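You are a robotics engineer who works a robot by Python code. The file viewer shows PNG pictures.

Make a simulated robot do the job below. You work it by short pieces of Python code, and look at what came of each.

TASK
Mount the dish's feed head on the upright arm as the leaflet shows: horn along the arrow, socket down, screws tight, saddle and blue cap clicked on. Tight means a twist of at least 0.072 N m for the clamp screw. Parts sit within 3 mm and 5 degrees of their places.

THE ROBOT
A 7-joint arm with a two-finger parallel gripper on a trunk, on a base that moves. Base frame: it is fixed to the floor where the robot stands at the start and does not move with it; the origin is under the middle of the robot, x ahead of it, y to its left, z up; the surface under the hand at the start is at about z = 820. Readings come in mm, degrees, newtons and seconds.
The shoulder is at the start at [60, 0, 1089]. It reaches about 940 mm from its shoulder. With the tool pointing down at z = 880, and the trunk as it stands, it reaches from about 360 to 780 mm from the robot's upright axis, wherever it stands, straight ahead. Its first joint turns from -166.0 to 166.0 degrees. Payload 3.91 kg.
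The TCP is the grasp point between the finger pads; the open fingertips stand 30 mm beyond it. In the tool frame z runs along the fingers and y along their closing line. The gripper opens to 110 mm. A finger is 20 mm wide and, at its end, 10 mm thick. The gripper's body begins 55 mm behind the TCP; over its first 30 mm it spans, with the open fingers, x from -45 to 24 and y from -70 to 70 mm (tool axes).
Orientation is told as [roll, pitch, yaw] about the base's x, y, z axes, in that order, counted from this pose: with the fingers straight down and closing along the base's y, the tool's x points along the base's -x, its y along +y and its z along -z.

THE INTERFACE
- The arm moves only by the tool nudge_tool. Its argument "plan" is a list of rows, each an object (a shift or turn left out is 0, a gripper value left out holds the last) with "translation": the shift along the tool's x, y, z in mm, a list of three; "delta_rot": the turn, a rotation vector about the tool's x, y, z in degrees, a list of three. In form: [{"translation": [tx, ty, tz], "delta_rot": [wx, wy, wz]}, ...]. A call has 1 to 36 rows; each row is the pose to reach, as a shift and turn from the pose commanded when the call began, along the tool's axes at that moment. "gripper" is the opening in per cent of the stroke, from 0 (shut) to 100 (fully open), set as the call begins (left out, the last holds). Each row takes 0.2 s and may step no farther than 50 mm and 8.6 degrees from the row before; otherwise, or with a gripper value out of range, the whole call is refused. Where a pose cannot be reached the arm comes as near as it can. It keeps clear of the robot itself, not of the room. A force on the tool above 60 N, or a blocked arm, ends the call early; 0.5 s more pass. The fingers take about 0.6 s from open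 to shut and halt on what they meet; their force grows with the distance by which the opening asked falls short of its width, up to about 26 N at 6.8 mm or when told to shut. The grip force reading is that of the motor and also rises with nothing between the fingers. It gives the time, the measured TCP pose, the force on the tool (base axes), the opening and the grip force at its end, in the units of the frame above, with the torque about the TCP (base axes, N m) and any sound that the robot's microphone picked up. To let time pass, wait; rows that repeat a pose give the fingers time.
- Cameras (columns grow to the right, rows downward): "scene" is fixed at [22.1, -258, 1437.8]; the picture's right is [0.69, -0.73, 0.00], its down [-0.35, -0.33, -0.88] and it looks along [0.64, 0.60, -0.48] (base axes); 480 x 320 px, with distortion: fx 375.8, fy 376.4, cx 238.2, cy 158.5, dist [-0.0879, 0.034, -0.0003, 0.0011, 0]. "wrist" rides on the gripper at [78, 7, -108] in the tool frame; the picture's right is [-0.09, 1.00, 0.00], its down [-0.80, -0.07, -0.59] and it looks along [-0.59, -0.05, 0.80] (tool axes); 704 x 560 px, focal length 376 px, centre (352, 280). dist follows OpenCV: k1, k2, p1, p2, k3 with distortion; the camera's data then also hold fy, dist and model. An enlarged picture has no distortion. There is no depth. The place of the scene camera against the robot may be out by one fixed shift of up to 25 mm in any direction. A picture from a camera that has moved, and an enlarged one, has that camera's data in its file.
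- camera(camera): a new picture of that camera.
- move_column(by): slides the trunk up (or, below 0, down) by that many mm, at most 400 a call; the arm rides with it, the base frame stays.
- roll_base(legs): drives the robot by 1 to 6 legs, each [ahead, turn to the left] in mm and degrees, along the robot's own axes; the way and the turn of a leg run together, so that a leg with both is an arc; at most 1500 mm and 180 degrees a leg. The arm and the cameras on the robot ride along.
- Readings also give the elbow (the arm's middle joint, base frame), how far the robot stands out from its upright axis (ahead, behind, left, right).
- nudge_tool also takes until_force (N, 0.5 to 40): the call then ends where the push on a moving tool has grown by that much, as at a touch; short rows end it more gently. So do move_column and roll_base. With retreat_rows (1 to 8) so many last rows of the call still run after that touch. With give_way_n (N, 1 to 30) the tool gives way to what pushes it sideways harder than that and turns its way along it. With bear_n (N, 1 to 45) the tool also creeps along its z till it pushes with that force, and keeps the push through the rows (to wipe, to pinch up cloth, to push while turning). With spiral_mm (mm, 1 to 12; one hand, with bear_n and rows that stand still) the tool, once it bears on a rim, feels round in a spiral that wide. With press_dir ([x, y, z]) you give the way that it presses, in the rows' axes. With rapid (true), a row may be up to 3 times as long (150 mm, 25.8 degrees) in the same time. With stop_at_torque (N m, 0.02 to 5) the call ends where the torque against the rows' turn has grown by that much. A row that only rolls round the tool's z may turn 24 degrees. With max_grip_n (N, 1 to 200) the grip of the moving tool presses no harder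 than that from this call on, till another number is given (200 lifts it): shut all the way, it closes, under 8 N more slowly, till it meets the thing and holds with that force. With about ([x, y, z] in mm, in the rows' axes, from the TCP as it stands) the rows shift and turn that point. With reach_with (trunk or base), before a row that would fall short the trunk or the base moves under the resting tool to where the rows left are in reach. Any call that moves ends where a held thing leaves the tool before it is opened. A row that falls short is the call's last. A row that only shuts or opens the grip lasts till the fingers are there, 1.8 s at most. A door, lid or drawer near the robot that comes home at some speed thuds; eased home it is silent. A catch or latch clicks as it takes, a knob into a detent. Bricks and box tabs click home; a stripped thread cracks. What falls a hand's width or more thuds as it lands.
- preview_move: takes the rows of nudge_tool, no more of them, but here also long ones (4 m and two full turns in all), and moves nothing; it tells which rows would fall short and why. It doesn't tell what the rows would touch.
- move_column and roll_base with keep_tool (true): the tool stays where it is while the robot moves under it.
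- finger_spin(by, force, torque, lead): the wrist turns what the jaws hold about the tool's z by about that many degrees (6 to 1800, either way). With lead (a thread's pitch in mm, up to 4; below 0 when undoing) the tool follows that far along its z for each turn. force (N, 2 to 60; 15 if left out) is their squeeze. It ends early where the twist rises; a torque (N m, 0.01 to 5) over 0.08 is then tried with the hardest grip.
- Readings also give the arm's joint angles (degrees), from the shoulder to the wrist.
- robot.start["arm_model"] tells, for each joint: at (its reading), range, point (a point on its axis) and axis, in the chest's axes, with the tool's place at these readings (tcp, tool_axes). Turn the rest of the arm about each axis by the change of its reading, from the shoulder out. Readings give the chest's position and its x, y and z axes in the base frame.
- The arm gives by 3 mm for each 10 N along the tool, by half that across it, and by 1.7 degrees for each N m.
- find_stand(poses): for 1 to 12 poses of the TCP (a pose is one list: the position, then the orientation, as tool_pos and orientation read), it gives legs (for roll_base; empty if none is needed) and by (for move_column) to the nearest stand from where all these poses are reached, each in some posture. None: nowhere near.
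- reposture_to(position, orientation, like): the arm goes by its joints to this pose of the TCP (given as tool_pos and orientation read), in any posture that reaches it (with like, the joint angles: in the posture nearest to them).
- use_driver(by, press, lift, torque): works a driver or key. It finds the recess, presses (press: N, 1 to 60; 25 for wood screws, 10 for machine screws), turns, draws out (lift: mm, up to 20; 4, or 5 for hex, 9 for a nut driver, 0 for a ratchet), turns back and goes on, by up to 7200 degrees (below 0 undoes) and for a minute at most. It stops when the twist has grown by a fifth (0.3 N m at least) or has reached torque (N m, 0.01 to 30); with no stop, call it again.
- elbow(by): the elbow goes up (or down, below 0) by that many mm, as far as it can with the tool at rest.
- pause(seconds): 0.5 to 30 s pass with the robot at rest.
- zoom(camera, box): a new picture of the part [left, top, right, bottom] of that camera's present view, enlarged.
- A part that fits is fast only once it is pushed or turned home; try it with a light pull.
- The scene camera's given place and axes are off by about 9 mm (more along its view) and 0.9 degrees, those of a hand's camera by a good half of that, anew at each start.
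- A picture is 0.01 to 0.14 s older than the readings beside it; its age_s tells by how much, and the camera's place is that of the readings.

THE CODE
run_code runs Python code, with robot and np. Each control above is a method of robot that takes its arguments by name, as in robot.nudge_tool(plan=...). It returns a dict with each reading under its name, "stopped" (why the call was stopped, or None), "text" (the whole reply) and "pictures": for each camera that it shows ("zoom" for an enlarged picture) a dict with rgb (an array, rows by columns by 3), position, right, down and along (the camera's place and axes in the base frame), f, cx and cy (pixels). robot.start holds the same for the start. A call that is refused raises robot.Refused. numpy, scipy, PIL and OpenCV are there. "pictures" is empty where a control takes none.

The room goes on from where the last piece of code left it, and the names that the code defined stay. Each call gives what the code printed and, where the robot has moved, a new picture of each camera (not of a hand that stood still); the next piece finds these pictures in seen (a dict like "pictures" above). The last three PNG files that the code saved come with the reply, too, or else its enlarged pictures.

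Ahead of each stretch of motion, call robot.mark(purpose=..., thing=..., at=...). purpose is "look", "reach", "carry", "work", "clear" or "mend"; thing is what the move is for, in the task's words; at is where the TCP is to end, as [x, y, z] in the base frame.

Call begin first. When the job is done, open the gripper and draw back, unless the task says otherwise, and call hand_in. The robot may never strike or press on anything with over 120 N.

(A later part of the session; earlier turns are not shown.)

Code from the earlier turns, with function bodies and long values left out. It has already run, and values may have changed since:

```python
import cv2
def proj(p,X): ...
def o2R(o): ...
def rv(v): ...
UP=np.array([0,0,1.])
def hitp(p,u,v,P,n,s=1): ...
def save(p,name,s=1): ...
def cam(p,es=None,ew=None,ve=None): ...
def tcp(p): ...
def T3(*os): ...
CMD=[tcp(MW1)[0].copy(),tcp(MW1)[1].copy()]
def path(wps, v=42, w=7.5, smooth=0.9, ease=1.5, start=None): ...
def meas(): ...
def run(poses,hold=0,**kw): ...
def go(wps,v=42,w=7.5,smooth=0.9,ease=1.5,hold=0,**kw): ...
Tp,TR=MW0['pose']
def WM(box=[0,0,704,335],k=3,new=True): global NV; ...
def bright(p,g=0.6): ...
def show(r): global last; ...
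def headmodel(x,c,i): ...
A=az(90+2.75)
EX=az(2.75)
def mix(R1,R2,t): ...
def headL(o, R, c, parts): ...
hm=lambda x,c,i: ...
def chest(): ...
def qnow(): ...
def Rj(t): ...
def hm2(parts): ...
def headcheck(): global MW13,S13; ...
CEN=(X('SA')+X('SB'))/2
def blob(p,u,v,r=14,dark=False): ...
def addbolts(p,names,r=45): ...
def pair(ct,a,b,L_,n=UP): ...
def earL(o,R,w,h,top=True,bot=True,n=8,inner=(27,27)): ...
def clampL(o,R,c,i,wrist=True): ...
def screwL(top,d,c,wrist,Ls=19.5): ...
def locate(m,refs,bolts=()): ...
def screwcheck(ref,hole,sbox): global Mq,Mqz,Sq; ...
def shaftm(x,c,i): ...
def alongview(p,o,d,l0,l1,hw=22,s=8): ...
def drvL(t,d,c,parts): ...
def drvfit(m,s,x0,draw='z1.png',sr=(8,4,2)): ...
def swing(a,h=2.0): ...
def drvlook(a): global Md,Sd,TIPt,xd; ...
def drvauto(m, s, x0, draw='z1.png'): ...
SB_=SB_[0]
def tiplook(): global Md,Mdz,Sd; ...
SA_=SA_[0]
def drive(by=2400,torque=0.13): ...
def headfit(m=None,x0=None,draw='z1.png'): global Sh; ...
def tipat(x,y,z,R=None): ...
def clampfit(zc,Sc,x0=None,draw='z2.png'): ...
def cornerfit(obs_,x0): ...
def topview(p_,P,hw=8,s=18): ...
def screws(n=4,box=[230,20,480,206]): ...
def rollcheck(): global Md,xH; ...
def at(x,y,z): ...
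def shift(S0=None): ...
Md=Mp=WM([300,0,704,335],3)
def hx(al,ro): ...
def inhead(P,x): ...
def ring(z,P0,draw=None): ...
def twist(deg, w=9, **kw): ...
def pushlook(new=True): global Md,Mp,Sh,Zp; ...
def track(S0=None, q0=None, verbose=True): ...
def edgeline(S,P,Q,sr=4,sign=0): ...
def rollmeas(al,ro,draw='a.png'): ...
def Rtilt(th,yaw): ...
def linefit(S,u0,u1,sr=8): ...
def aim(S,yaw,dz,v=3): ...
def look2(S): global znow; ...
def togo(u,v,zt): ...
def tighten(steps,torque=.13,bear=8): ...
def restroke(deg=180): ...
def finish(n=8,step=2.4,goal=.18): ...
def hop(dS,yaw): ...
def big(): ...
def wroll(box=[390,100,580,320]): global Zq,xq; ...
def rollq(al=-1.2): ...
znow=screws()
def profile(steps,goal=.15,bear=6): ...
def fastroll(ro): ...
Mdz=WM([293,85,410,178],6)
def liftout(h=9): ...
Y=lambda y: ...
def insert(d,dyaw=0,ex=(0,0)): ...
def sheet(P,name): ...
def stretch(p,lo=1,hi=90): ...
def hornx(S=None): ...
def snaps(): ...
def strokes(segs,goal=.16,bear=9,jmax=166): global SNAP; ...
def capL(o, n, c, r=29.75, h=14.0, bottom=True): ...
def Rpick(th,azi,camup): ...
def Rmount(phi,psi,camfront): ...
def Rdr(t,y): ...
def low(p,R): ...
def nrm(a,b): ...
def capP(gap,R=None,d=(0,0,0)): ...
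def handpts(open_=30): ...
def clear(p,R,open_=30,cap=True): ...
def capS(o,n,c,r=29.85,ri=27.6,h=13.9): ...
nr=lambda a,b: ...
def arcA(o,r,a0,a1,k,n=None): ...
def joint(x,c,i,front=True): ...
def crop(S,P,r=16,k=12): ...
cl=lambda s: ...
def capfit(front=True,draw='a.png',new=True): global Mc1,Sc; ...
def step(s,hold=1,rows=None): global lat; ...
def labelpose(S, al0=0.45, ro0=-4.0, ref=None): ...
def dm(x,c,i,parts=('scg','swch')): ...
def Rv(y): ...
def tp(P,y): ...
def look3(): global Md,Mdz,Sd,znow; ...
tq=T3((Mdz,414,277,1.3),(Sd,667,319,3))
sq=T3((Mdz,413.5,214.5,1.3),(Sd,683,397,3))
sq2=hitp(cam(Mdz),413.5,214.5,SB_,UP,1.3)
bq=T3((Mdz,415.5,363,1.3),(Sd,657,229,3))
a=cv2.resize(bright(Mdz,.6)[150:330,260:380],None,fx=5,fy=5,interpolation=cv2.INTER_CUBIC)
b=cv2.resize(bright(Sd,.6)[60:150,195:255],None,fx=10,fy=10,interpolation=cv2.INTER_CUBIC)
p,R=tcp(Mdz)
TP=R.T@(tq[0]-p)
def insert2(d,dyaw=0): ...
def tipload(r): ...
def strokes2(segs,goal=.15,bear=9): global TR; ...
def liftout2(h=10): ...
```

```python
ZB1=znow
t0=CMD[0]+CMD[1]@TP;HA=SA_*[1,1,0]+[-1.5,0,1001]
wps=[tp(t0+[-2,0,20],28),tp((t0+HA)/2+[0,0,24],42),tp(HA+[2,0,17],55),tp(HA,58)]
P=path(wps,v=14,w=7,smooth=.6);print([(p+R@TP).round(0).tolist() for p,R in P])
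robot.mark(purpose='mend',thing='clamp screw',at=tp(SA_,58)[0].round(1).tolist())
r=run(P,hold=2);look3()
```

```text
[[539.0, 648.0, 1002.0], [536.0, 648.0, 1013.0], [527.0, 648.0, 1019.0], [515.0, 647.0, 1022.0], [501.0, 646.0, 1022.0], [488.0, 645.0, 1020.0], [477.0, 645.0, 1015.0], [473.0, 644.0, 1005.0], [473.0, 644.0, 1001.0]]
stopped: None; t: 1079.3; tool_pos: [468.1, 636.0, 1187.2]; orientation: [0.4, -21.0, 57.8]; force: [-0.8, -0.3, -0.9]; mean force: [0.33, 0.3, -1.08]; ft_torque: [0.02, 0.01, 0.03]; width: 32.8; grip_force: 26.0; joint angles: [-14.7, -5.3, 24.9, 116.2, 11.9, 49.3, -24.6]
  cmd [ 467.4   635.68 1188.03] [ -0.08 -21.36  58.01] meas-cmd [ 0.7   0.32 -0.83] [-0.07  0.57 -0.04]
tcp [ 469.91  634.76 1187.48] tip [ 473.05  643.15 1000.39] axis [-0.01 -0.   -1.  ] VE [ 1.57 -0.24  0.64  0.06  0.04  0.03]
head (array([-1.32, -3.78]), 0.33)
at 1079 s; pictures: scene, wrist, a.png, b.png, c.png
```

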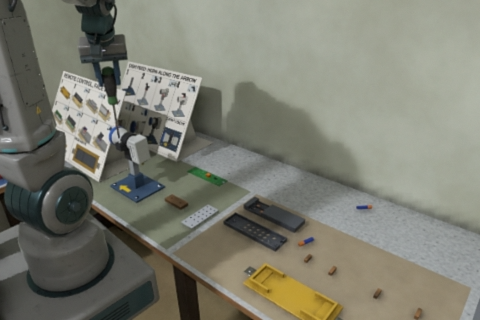

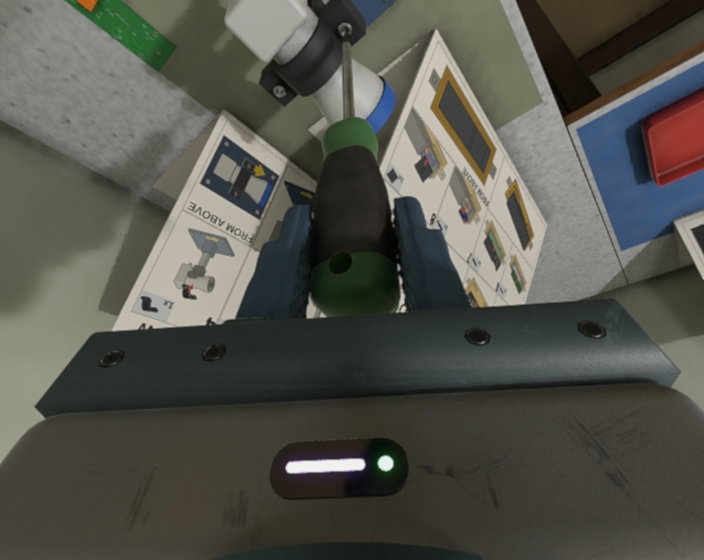

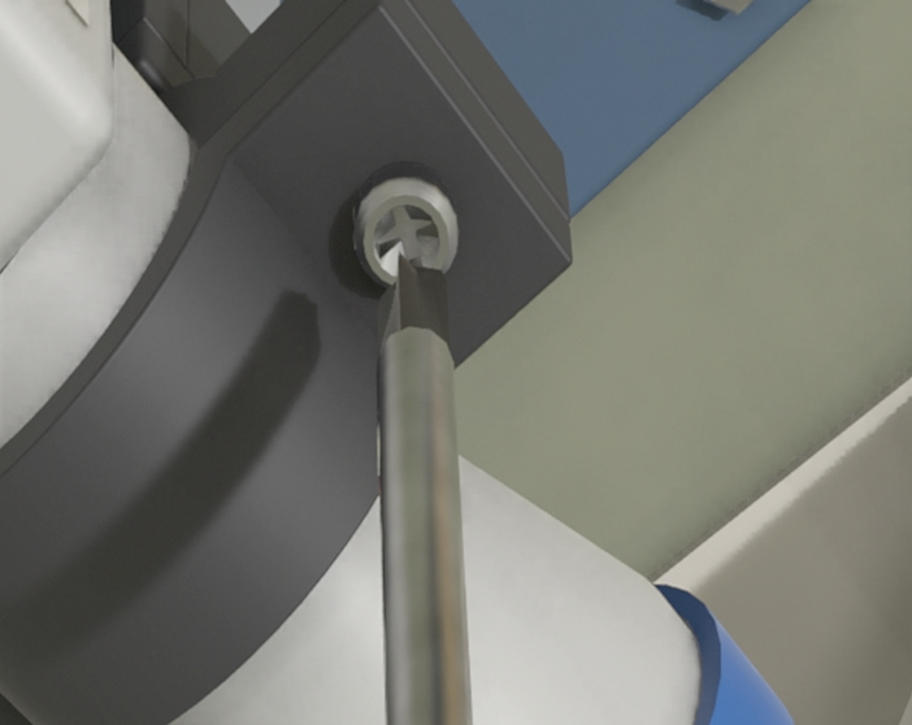

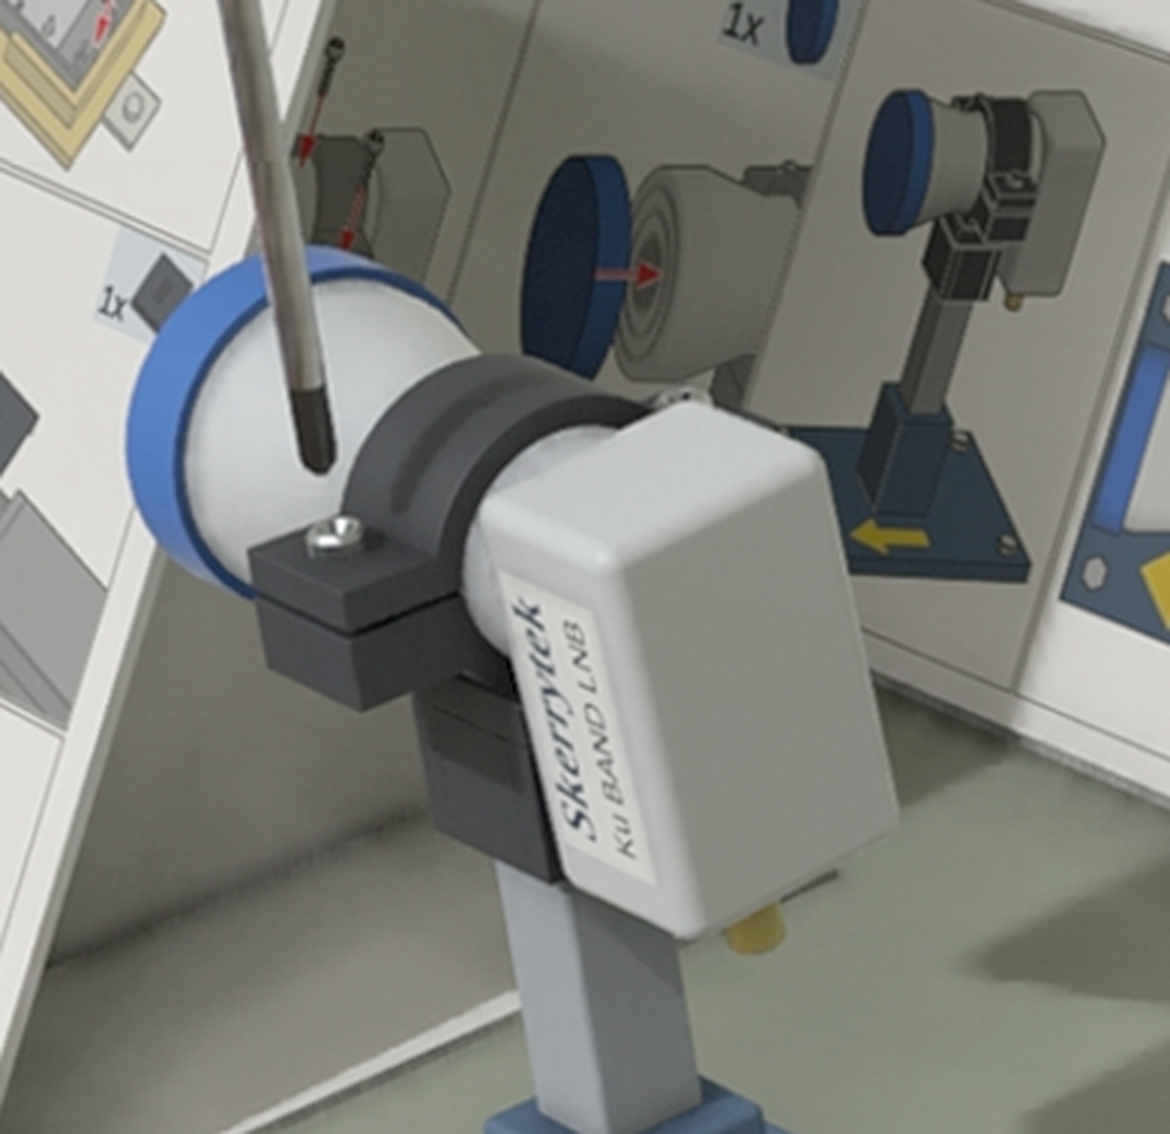

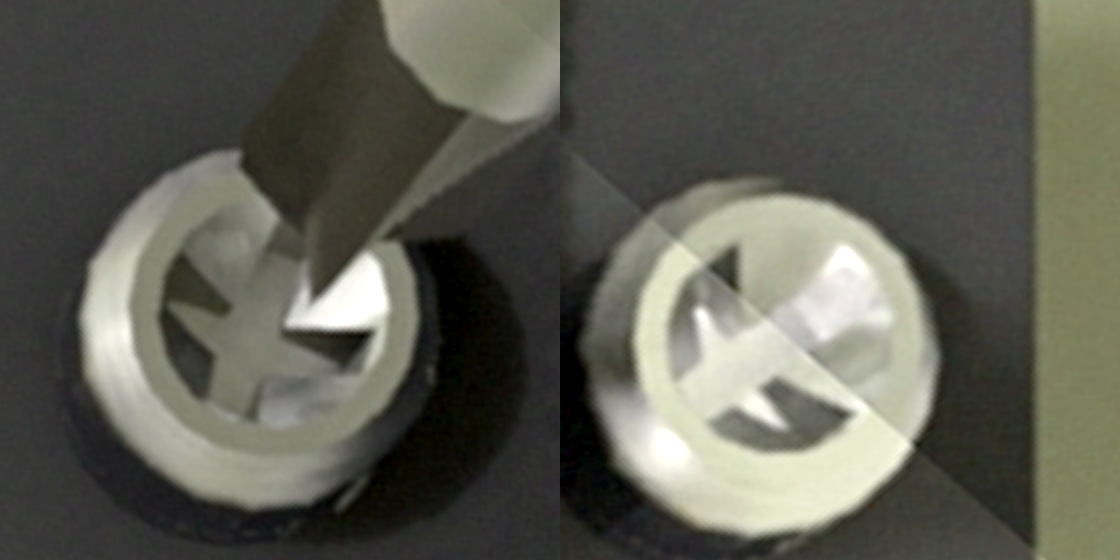

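```python
tq=T3((Mdz,413,276,1.3),(Sd,320,474,3));sq=T3((Mdz,405.5,241,1.3),(Sd,336,530,3));print(tq,sq,sq[0]-tq[0])
def strokes3(first=(1,2,3,3,3),goal=.145,bear=9,nmax=16,st0=(3,4,3)):
    global TR
    T=0.;r=last;TR=[];fine=False;hits=0
    for n in range(nmax):
        st=first if n==0 else ((.5,.5,.5,.5) if T<.06 else (.4,.4,.4)) if fine else st0
        a=np.cumsum(st);R=o2R(r['orientation']);dn=R.T@-UP;sh=R.T@(np.clip(tipload(r)[0],-1.5,1.5)*.7)
        rows=[{'translation':[float(v) for v in sh*min(1,(i+1)/2)+dn*.7*t/360],'delta_rot':[float(v) for v in dn*t]} for i,t in enumerate(a)]
        r=robot.nudge_tool(plan=rows,about=[float(v) for v in TP],bear_n=bear,press_dir=[float(v) for v in dn],stop_at_torque=.16 if fine else .11)
        Fl,Tz=tipload(r);T=max(0,Tz);TR.append((r['orientation'][2],Tz))
        print(r['t'],r['orientation'],'tip',(np.array(r['tool_pos'])+o2R(r['orientation'])@TP).round(1),'Fz',r['force'][2],'Fl',Fl[:2].round(1),'Tz %.3f'%Tz,str(r['stopped'])[:50],r.get('heard'))
        if T>=goal or r.get('heard') or r['orientation'][2]<-60: break
        if r['stopped'] or T>.08: fine=True;hits=0
        elif fine and T<.045:
            hits+=1
            if hits>=3: fine=False
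    show(r);CMD[0],CMD[1]=meas();return r
r=insert2(sq[0]-tq[0],dyaw=-3)
dz=(meas()[0]+meas()[1]@TP)[2]-sq[0][2];print('depth',dz)
if r['stopped'] and dz<-2:
    r=strokes3();r=liftout2(12)
look3()
```

```text
(array([ 472.77,  643.04, 1000.67]), [0.29, 0.29]) (array([474.34, 644.4 , 989.98]), [0.21, 0.21]) [  1.58   1.36 -10.69]
stopped: stopped in row 14: the force on the tool changed by as much as was asked; the commanded pose now lies on the row's line, as far along as the tool got; t: 1082.5; tool_pos: [469.9, 638.6, 1176.4]; orientation: [0.2, -20.9, 55.2]; force: [-0.6, -0.3, -0.4]; ft_torque: [-0.04, 0.1, 0.02]; width: 32.8; grip_force: 25.8; joint angles: [-14.7, -4.5, 25.8, 117.3, 10.3, 46.9, -20.4]
  cmd [ 469.9  638.6 1176.4] [  0.2 -20.9  55.2] meas-cmd [0. 0. 0.] [0. 0. 0.]
depth -0.6790979996137594
tcp [ 472.01  638.32 1176.19] tip [475.51 645.65 989.06] axis [-0.01 -0.01 -1.  ] VE [ 1.57 -1.23  0.71 -0.14 -0.08  0.06]
head (array([-1.28, -3.97]), 0.32)
at 1088 s; pictures: scene, wrist, a.png, b.png, c.png
```

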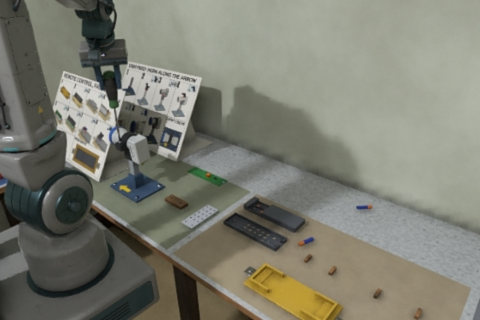

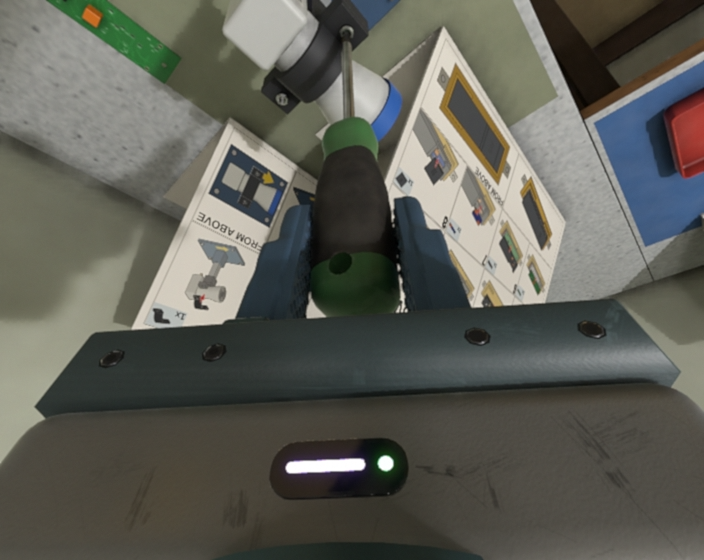

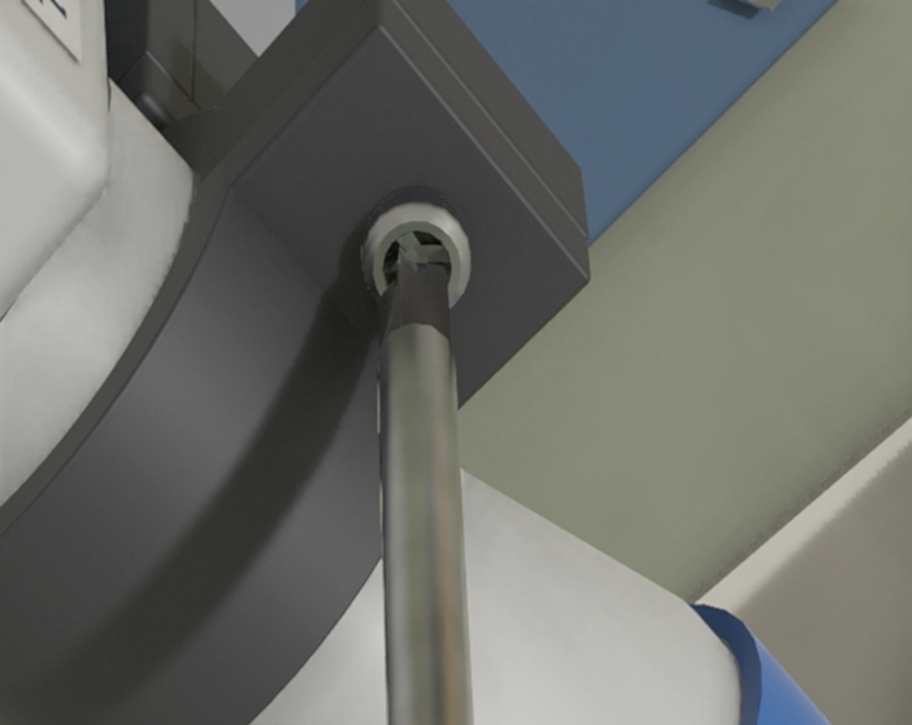

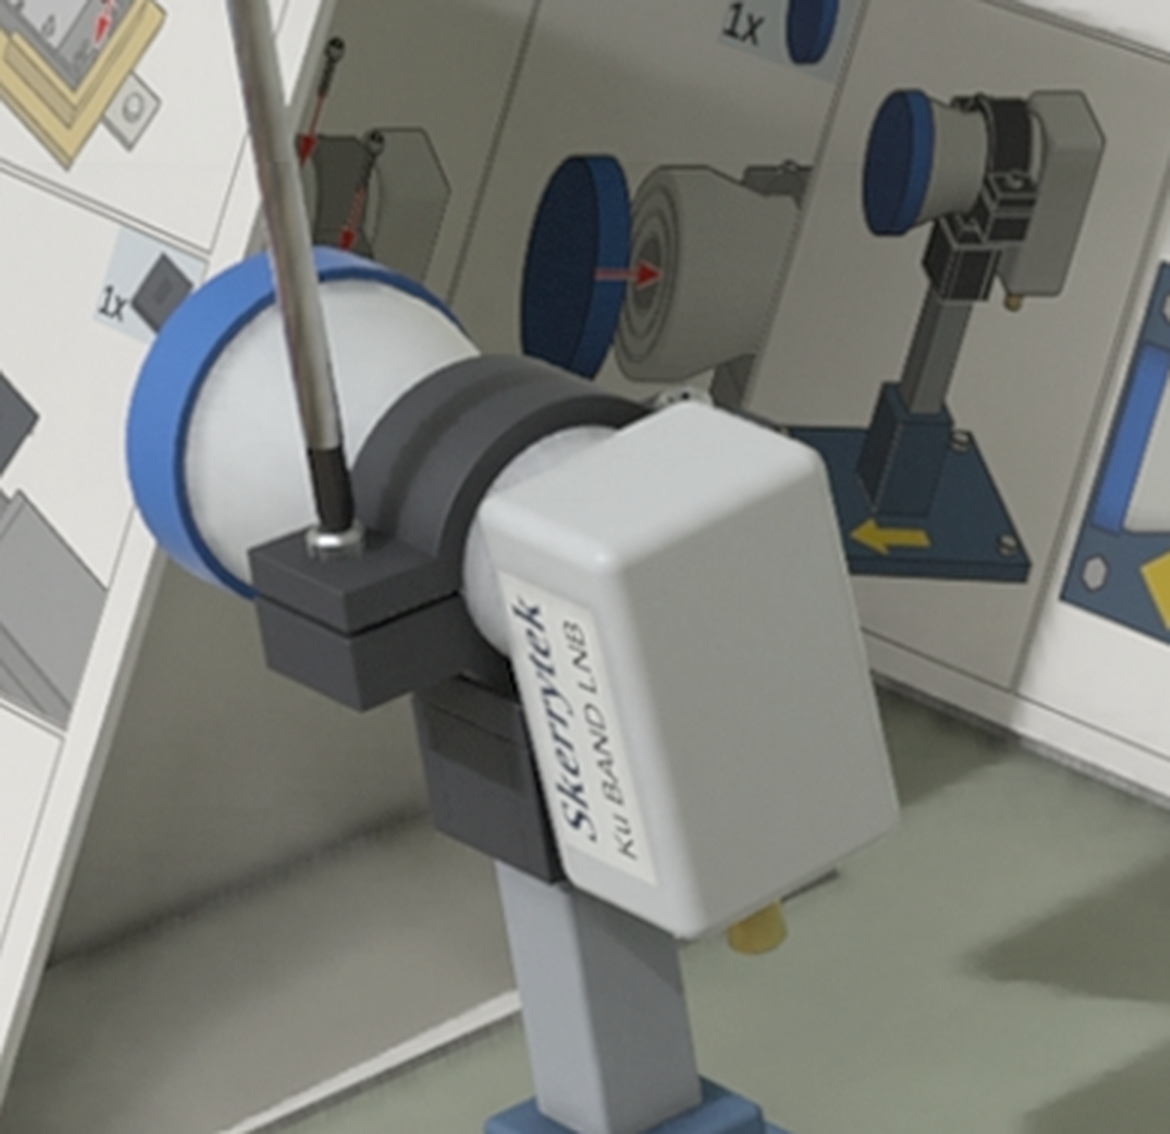

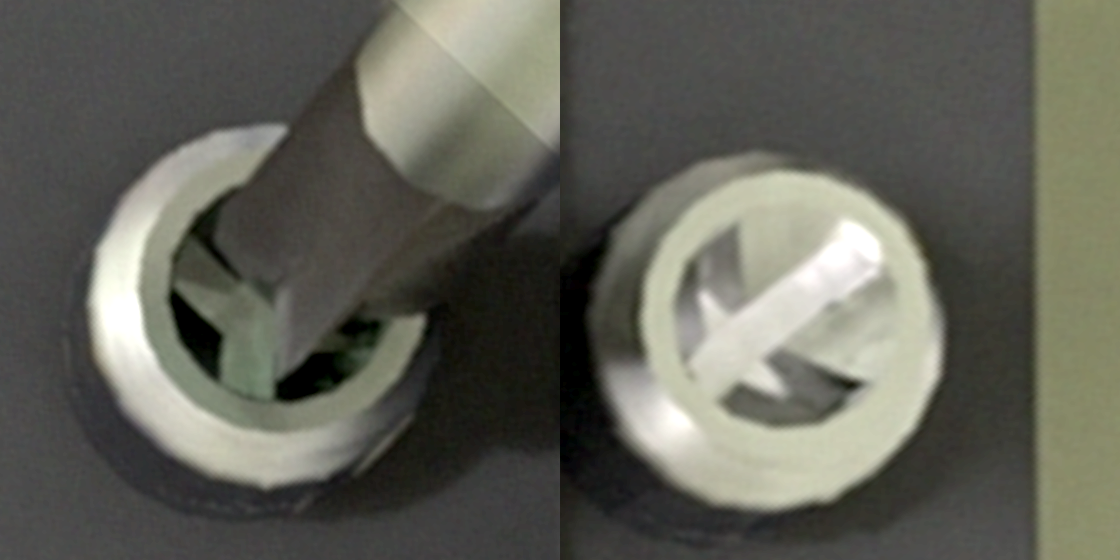

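```python
c0=CMD[0].copy();R_=CMD[1].copy();d=np.array([-1.4,-1.5,0])
P=[(c0+d*.5+[0,0,1.2],R_),(c0+d+[0,0,1.5],R_),(c0+d+[0,0,1],R_)]+[(c0+d-[0,0,z],R_) for z in np.arange(0,6.1,.75)]
r=run(P,until_force=4)
tipr=meas()[0]+meas()[1]@TP;dz=tipr[2]-sq[0][2];print('depth',dz,tipr)
if r['stopped'] and dz<-1.9:
    r=strokes3();r=liftout2(12)
look3()
```

```text
stopped: stopped in row 8: the force on the tool changed by as much as was asked; the commanded pose now lies on the row's line, as far along as the tool got; t: 1092.4; tool_pos: [468.9, 636.9, 1174.8]; orientation: [0.5, -21.0, 55.1]; force: [0.1, 0.8, -1.0]; ft_torque: [0.1, 0.14, -0.02]; width: 32.8; grip_force: 25.8; joint angles: [-14.7, -4.6, 25.6, 117.6, 10.7, 46.7, -20.9]
  cmd [ 468.9  636.9 1174.8] [  0.5 -21.   55.1] meas-cmd [0. 0. 0.] [0. 0. 0.]
depth -2.2564957457595938 [472.4  645.34 987.72]
1094.1 [0.1, -21.2, 43.0] tip [474.6 644.9 987.7] Fz 7.5 Fl [-1.2 -0. ] Tz 0.022 None None
1095.2 [0.2, -21.3, 33.2] tip [475.1 646.2 986.4] Fz 8.0 Fl [-0.5  0.1] Tz 0.047 None None
1096.5 [-0.5, -21.7, 23.5] tip [474.2 645.7 986.3] Fz 6.5 Fl [0.3 0. ] Tz 0.030 None None
1097.5 [-0.2, -21.8, 13.6] tip [473.8 644.1 986.2] Fz 8.0 Fl [ 0.1 -0.2] Tz 0.033 None None
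1098.7 [-0.8, -21.7, 3.6] tip [474.1 644.7 988.1] Fz 6.9 Fl [ 0.  -0.4] Tz 0.044 None None
1099.8 [-0.3, -21.9, -6.5] tip [473.9 644.2 987.8] Fz 7.0 Fl [ 0.6 -0.4] Tz 0.093 None None
1100.8 [-0.3, -21.4, -7.9] tip [473.6 644.9 987.4] Fz 9.8 Fl [-0.3 -0.4] Tz 0.064 None None
1102.0 [-0.2, -21.4, -9.0] tip [473.7 645.1 987.4] Fz 8.0 Fl [0.1 0.1] Tz 0.019 None None
1103.4 [-0.7, -21.3, -11.0] tip [475.  643.  987.1] Fz 8.5 Fl [-0.2 -0.2] Tz 0.022 None None
1104.9 [-0.3, -21.9, -13.2] tip [474.8 643.3 986.4] Fz 10.8 Fl [-0.4 -0.4] Tz 0.006 None None
1106.0 [-0.2, -21.4, -22.9] tip [475.1 642.7 986.9] Fz 7.3 Fl [0.2 0.2] Tz 0.088 None None
1107.1 [-0.6, -21.3, -24.2] tip [474.3 644.5 987.2] Fz 6.9 Fl [-0.2 -0.3] Tz 0.084 None None
1108.1 [0.0, -21.7, -25.5] tip [474.7 643.4 987.1] Fz 9.1 Fl [0.2 0.1] Tz 0.028 None None
1109.4 [-0.3, -21.4, -27.2] tip [474.6 643.7 986.4] Fz 8.2 Fl [-0.1 -0.5] Tz 0.115 None None
1110.3 [-0.9, -21.3, -28.2] tip [473.5 644.  987.1] Fz 8.0 Fl [ 0.  -0.4] Tz 0.092 None None
1111.5 [-0.8, -21.5, -29.7] tip [473.6 643.8 987. ] Fz 7.6 Fl [0.1 0.2] Tz 0.068 None None
stopped: None; t: 1111.5; tool_pos: [465.5, 650.8, 1174.0]; orientation: [-0.8, -21.5, -29.7]; force: [0.2, 0.7, 7.6]; ft_torque: [-0.02, -0.08, 0.07]; width: 32.8; grip_force: 25.9; joint angles: [-19.3, 7.6, 40.5, 106.5, -28.2, 70.5, 99.4]
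stopped: None; t: 1112.7; tool_pos: [465.6, 648.2, 1185.0]; orientation: [-0.4, -21.3, -27.7]; force: [0.4, 0.1, -0.3]; ft_torque: [-0.02, 0.0, 0.03]; width: 32.8; grip_force: 26.3; joint angles: [-18.4, 6.0, 40.5, 106.3, -26.9, 70.3, 95.7]
  cmd [ 465.2   650.44 1186.  ] [ -0.8 -21.5 -27.2] meas-cmd [ 0.4  -2.24 -1.  ] [ 0.42  0.01 -0.35]
tcp [ 466.23  648.25 1183.77] tip [474.64 642.72 996.74] axis [-0.   -0.01 -1.  ] VE [ 0.52  0.84 -0.95 -0.04 -0.1   0.1 ]
head (array([-1.72, -4.11]), 0.3)
at 1113 s; pictures: scene, wrist, a.png, b.png, c.png
```

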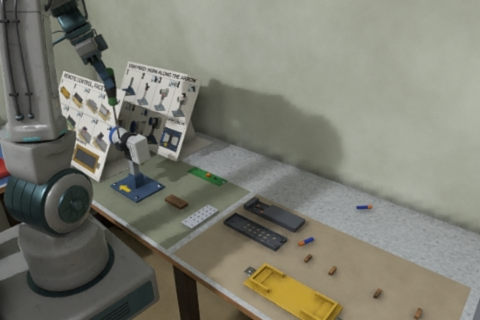

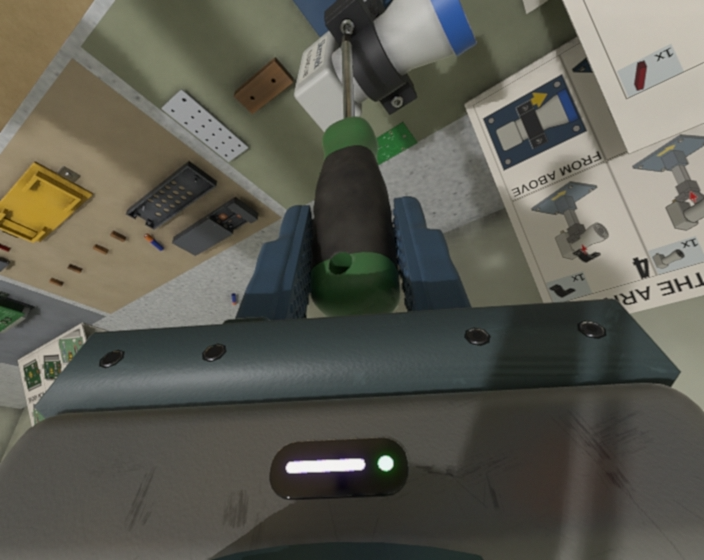

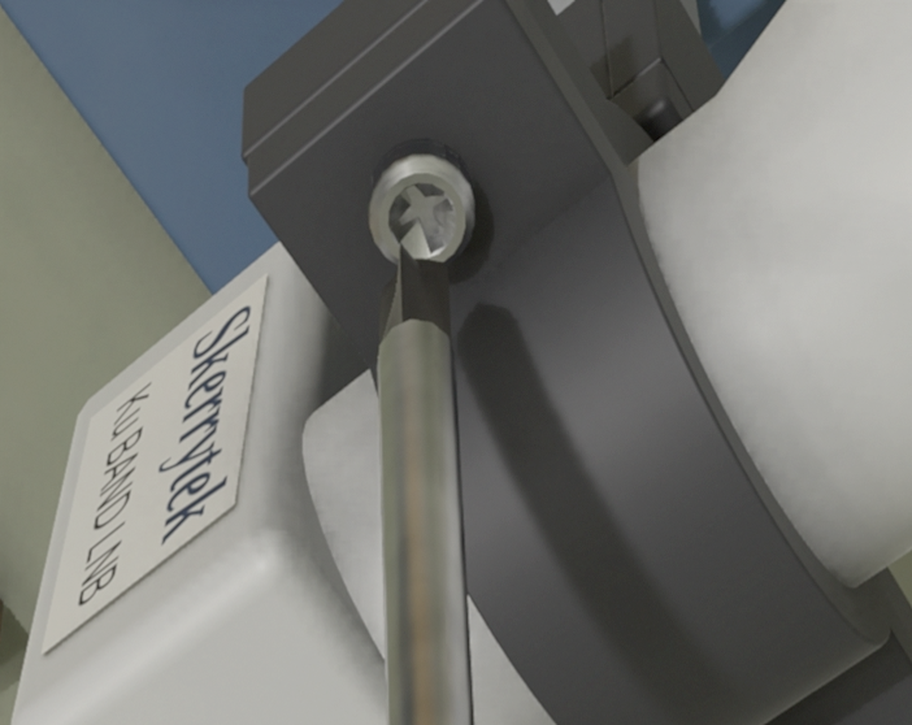

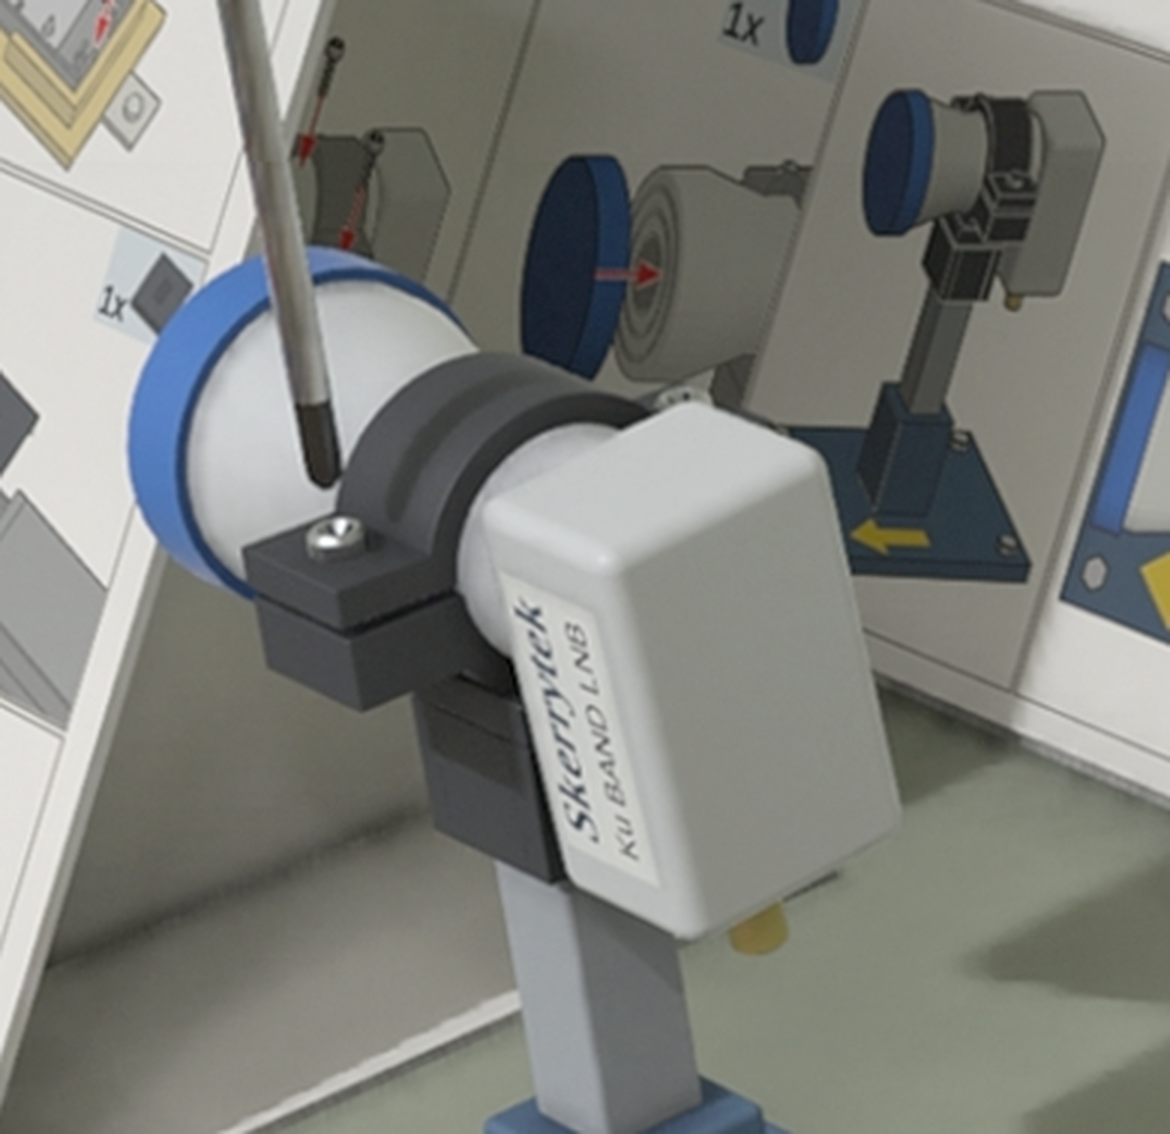

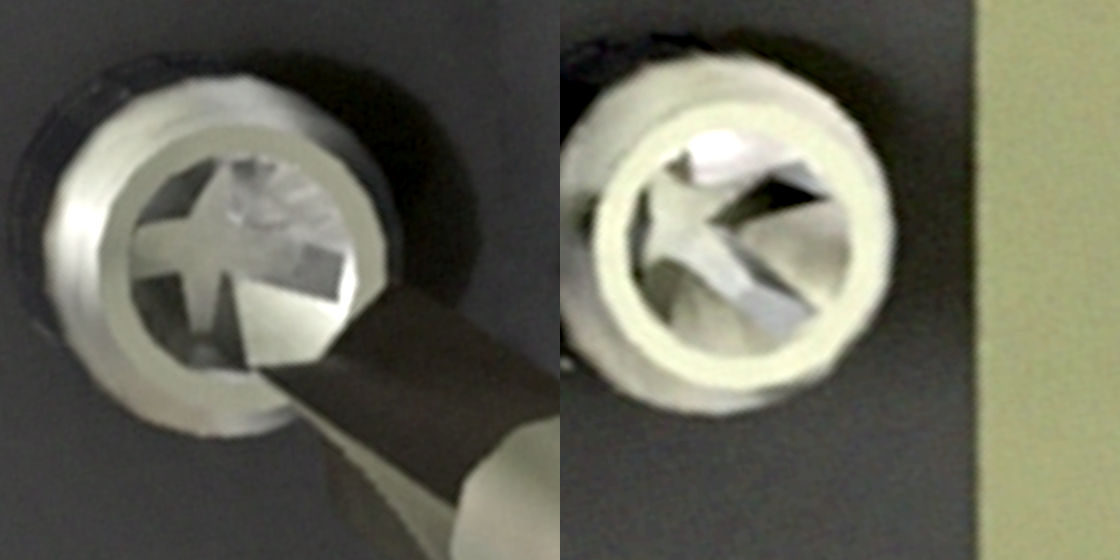

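```python
xh=headfit(Md,draw='a.png')
tq=T3((Mdz,414,269,1.3),(Sd,325,489,3));sq=T3((Mdz,423,219,1.3),(Sd,336,531,3));print(tq,sq,sq[0]-tq[0])
def topv(p_,z,hw=(50,75),s=8):
    c=cam(p_);a,b=np.meshgrid(np.arange(-hw[1],hw[1],1/s),np.arange(-hw[0],hw[0],1/s))
    U=proj(c,CEN*[1,1,0]+[0,0,z]+b.reshape(-1,1)*EX+a.reshape(-1,1)*A).astype(np.float32).reshape(*a.shape,2);im=cv2.remap(bright(p_,.7),U[...,0],U[...,1],cv2.INTER_CUBIC)
    for t in(-57,-23,-12,0,12,23,52.5,66.7): cv2.line(im,(int((t+hw[1])*s),0),(int((t+hw[1])*s),im.shape[0]),(255,0,0),1)
    return im
Zl=WM([470,60,600,175],6,new=False);save(bright(Zl,.7),'c.png',1.5)
save(topv(znow,979),'b.png')
```

```text
fit [506.62 644.8  978.81   0.07  -4.43   0.23] median px 0.27 n [64, 31]
head offset (across, along, up) [-0.22 -0.95 -0.2 ] pitch, roll, yaw [-0.14 -4.43  0.23]
(array([473.34, 643.41, 997.9 ]), [0.32, 0.32]) (array([473.94, 644.17, 989.96]), [0.01, 0.01]) [ 0.61  0.76 -7.94]
at 1113 s; pictures: a.png, c.png, b.png
```

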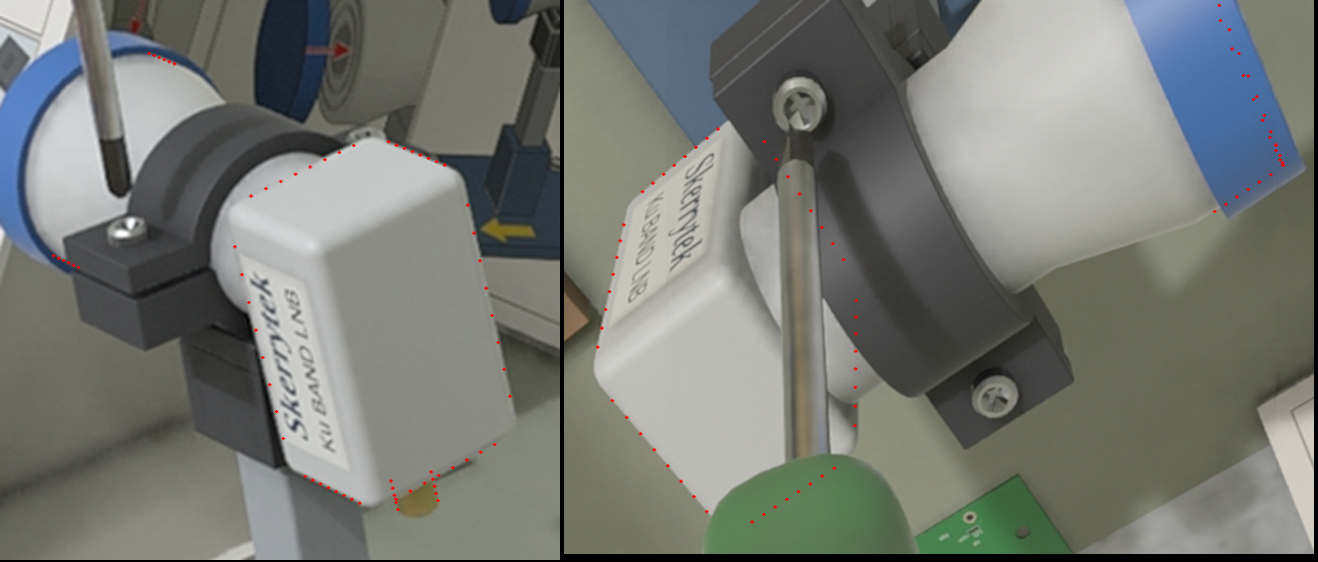

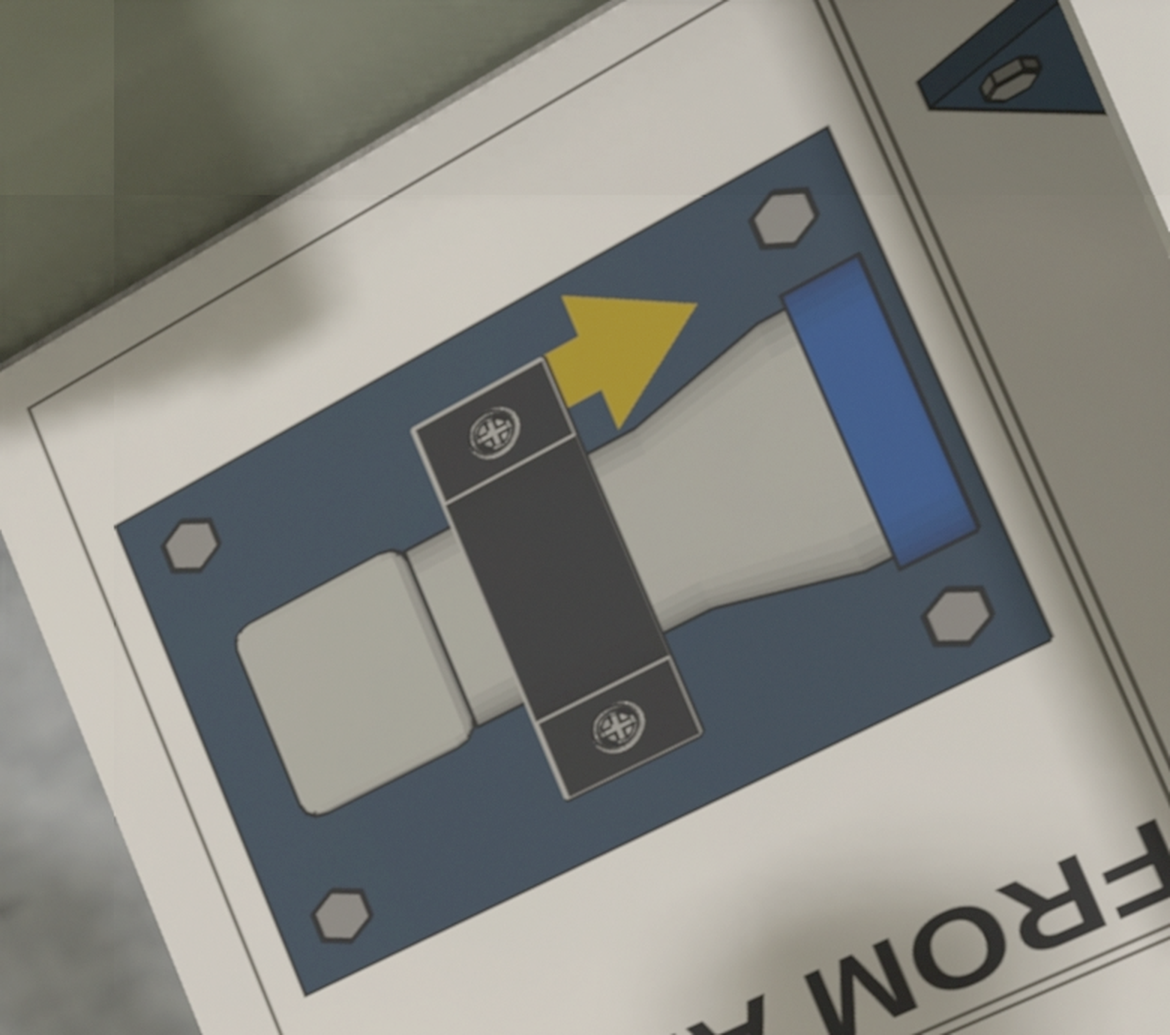

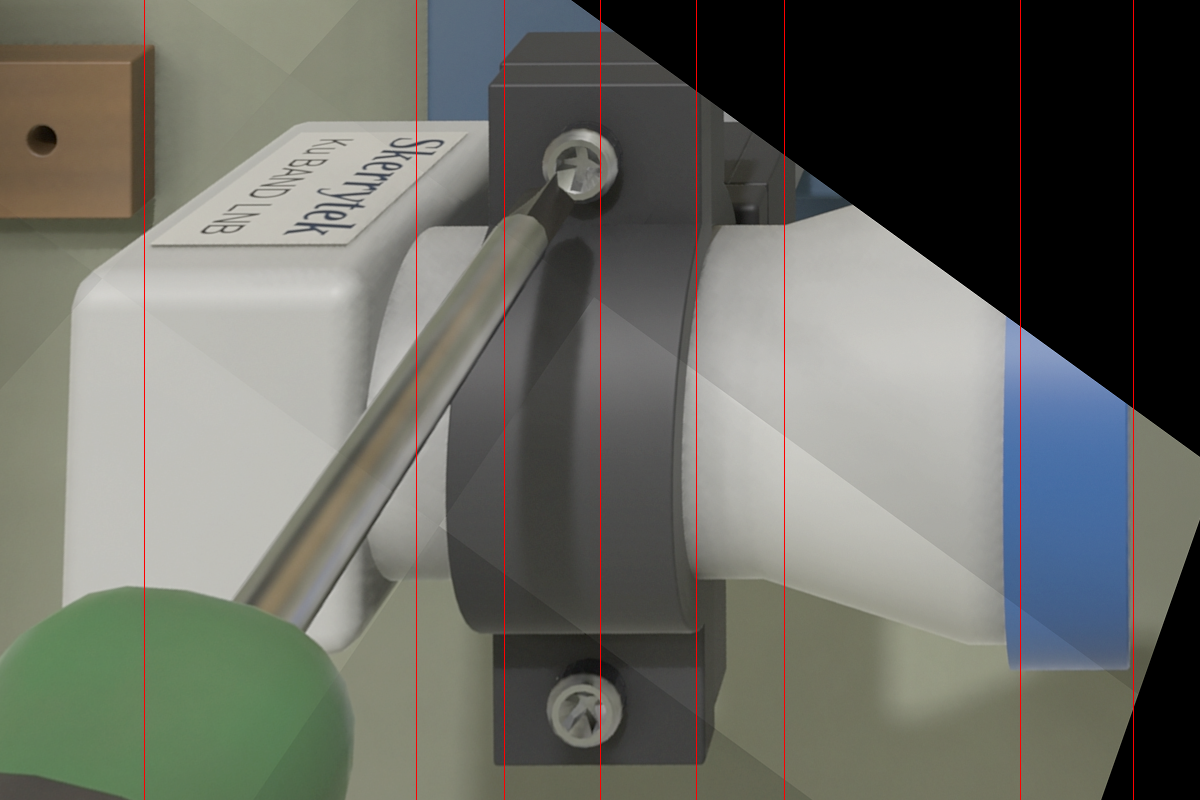

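```python
def strokes4(first,st0=(2.5,3,2.5),goal=.15,bear=10,nmax=9):
    global TR
    r=last;TR=[];stops=0;Tp=0
    for n in range(nmax):
        a=np.cumsum(first if n==0 else st0);R=o2R(r['orientation']);dn=R.T@-UP;sh=R.T@(np.clip(tipload(r)[0],-1.5,1.5)*.7)
        if r['joint angles'][6]+a[-1]*1.2>168: break
        rows=[{'translation':[float(v) for v in sh*min(1,(i+1)/2)+dn*.7*t/360],'delta_rot':[float(v) for v in dn*t]} for i,t in enumerate(a)]
        r=robot.nudge_tool(plan=rows,about=[float(v) for v in TP],bear_n=bear,press_dir=[float(v) for v in dn],stop_at_torque=float(np.clip(.22-Tp,.11,.22)))
        Fl,Tz=tipload(r);TR.append((r['orientation'][2],Tz));stops+=bool(r['stopped'])
        print(r['t'],r['orientation'],'tip',(np.array(r['tool_pos'])+o2R(r['orientation'])@TP).round(1),'Fz',r['force'][2],'Fl',Fl[:2].round(1),'Tz %.3f'%Tz,str(r['stopped'])[:50],r.get('heard'))
        if Tz>=goal+.02 or (Tz>=goal-.01 and Tp>=.115) or r.get('heard') or stops>=2 or (stops and Tp>=.115): break
        Tp=max(0,Tz)
    show(r);CMD[0],CMD[1]=meas();return r
r=insert2((sq[0]-tq[0])*[.6,.6,1],dyaw=3)
tipr=meas()[0]+meas()[1]@TP;dz=tipr[2]-sq[0][2];print('depth',dz,tipr,tipload(r))
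if r['stopped'] and dz<-.9:
    r=strokes4((1,2,4,5,5,3));r=liftout2(12)
look3()
```

```text
stopped: stopped in row 14: the force on the tool changed by as much as was asked; the commanded pose now lies on the row's line, as far along as the tool got; t: 1116.0; tool_pos: [467.0, 648.2, 1173.8]; orientation: [-0.5, -20.9, -24.6]; force: [-0.7, 0.8, 1.3]; ft_torque: [0.01, 0.01, -0.03]; width: 32.8; grip_force: 25.9; joint angles: [-18.1, 6.0, 40.4, 107.9, -26.9, 67.5, 93.0]
  cmd [ 467.   648.2 1173.8] [ -0.5 -20.9 -24.6] meas-cmd [0. 0. 0.] [0. 0. 0.]
depth -3.258346282543357 [474.34 643.58 986.7 ] (array([-0.1 ,  0.09,  0.  ]), np.float64(-0.030145554643949177))
1117.8 [-0.8, -21.5, -43.9] tip [474.6 643.9 986.6] Fz 9.8 Fl [-0.2 -1.4] Tz 0.090 None None
1119.0 [-0.3, -21.3, -52.2] tip [474.7 643.2 985.6] Fz 8.5 Fl [-0.3 -0.2] Tz 0.073 None None
1120.7 [-0.3, -21.2, -60.2] tip [472.9 642.9 987.3] Fz 11.0 Fl [-0.1 -0.1] Tz 0.081 None None
1121.8 [-0.5, -21.1, -68.2] tip [473.7 642.4 986.2] Fz 8.3 Fl [-0.1 -0.1] Tz 0.121 None None
1122.8 [-0.6, -21.5, -76.0] tip [472.5 642.7 986.1] Fz 10.4 Fl [-0.7 -1.1] Tz 0.138 None None
1124.0 [-0.5, -21.0, -84.3] tip [472.7 641.9 986.1] Fz 7.3 Fl [ 0.3 -0.2] Tz 0.097 None None
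1125.7 [-0.6, -21.1, -92.1] tip [472.3 641.9 987.4] Fz 10.4 Fl [-0.3 -0. ] Tz 0.132 None None
1126.7 [-0.7, -21.2, -99.5] tip [473.2 643.  986.6] Fz 8.0 Fl [ 0.1 -0.5] Tz 0.127 None None
stopped: None; t: 1126.7; tool_pos: [476.5, 652.2, 1173.6]; orientation: [-0.7, -21.2, -99.5]; force: [0.4, -0.6, 8.0]; ft_torque: [-0.17, 0.0, 0.13]; width: 32.8; grip_force: 25.6; joint angles: [-27.8, 19.7, 28.8, 90.5, -17.1, 92.3, 158.7]
stopped: None; t: 1127.9; tool_pos: [477.8, 650.6, 1184.4]; orientation: [-1.0, -20.9, -98.0]; force: [-0.4, 0.1, -0.4]; ft_torque: [0.04, 0.01, 0.02]; width: 32.8; grip_force: 25.5; joint angles: [-27.7, 19.2, 28.9, 89.4, -17.2, 93.5, 156.7]
  cmd [ 476.1   652.34 1185.6 ] [ -0.7 -21.2 -97. ] meas-cmd [ 1.7  -1.74 -1.2 ] [ 0.33  0.24 -1.11]
tcp [ 478.42  651.05 1183.93] tip [474.91 642.44 996.86] axis [-0.01  0.01 -1.  ] VE [ 1.59  0.07 -0.1  -0.06  0.14  0.07]
head (array([-2.04, -4.22]), 0.29)
at 1128 s; pictures: scene, wrist, a.png, b.png, c.png
```

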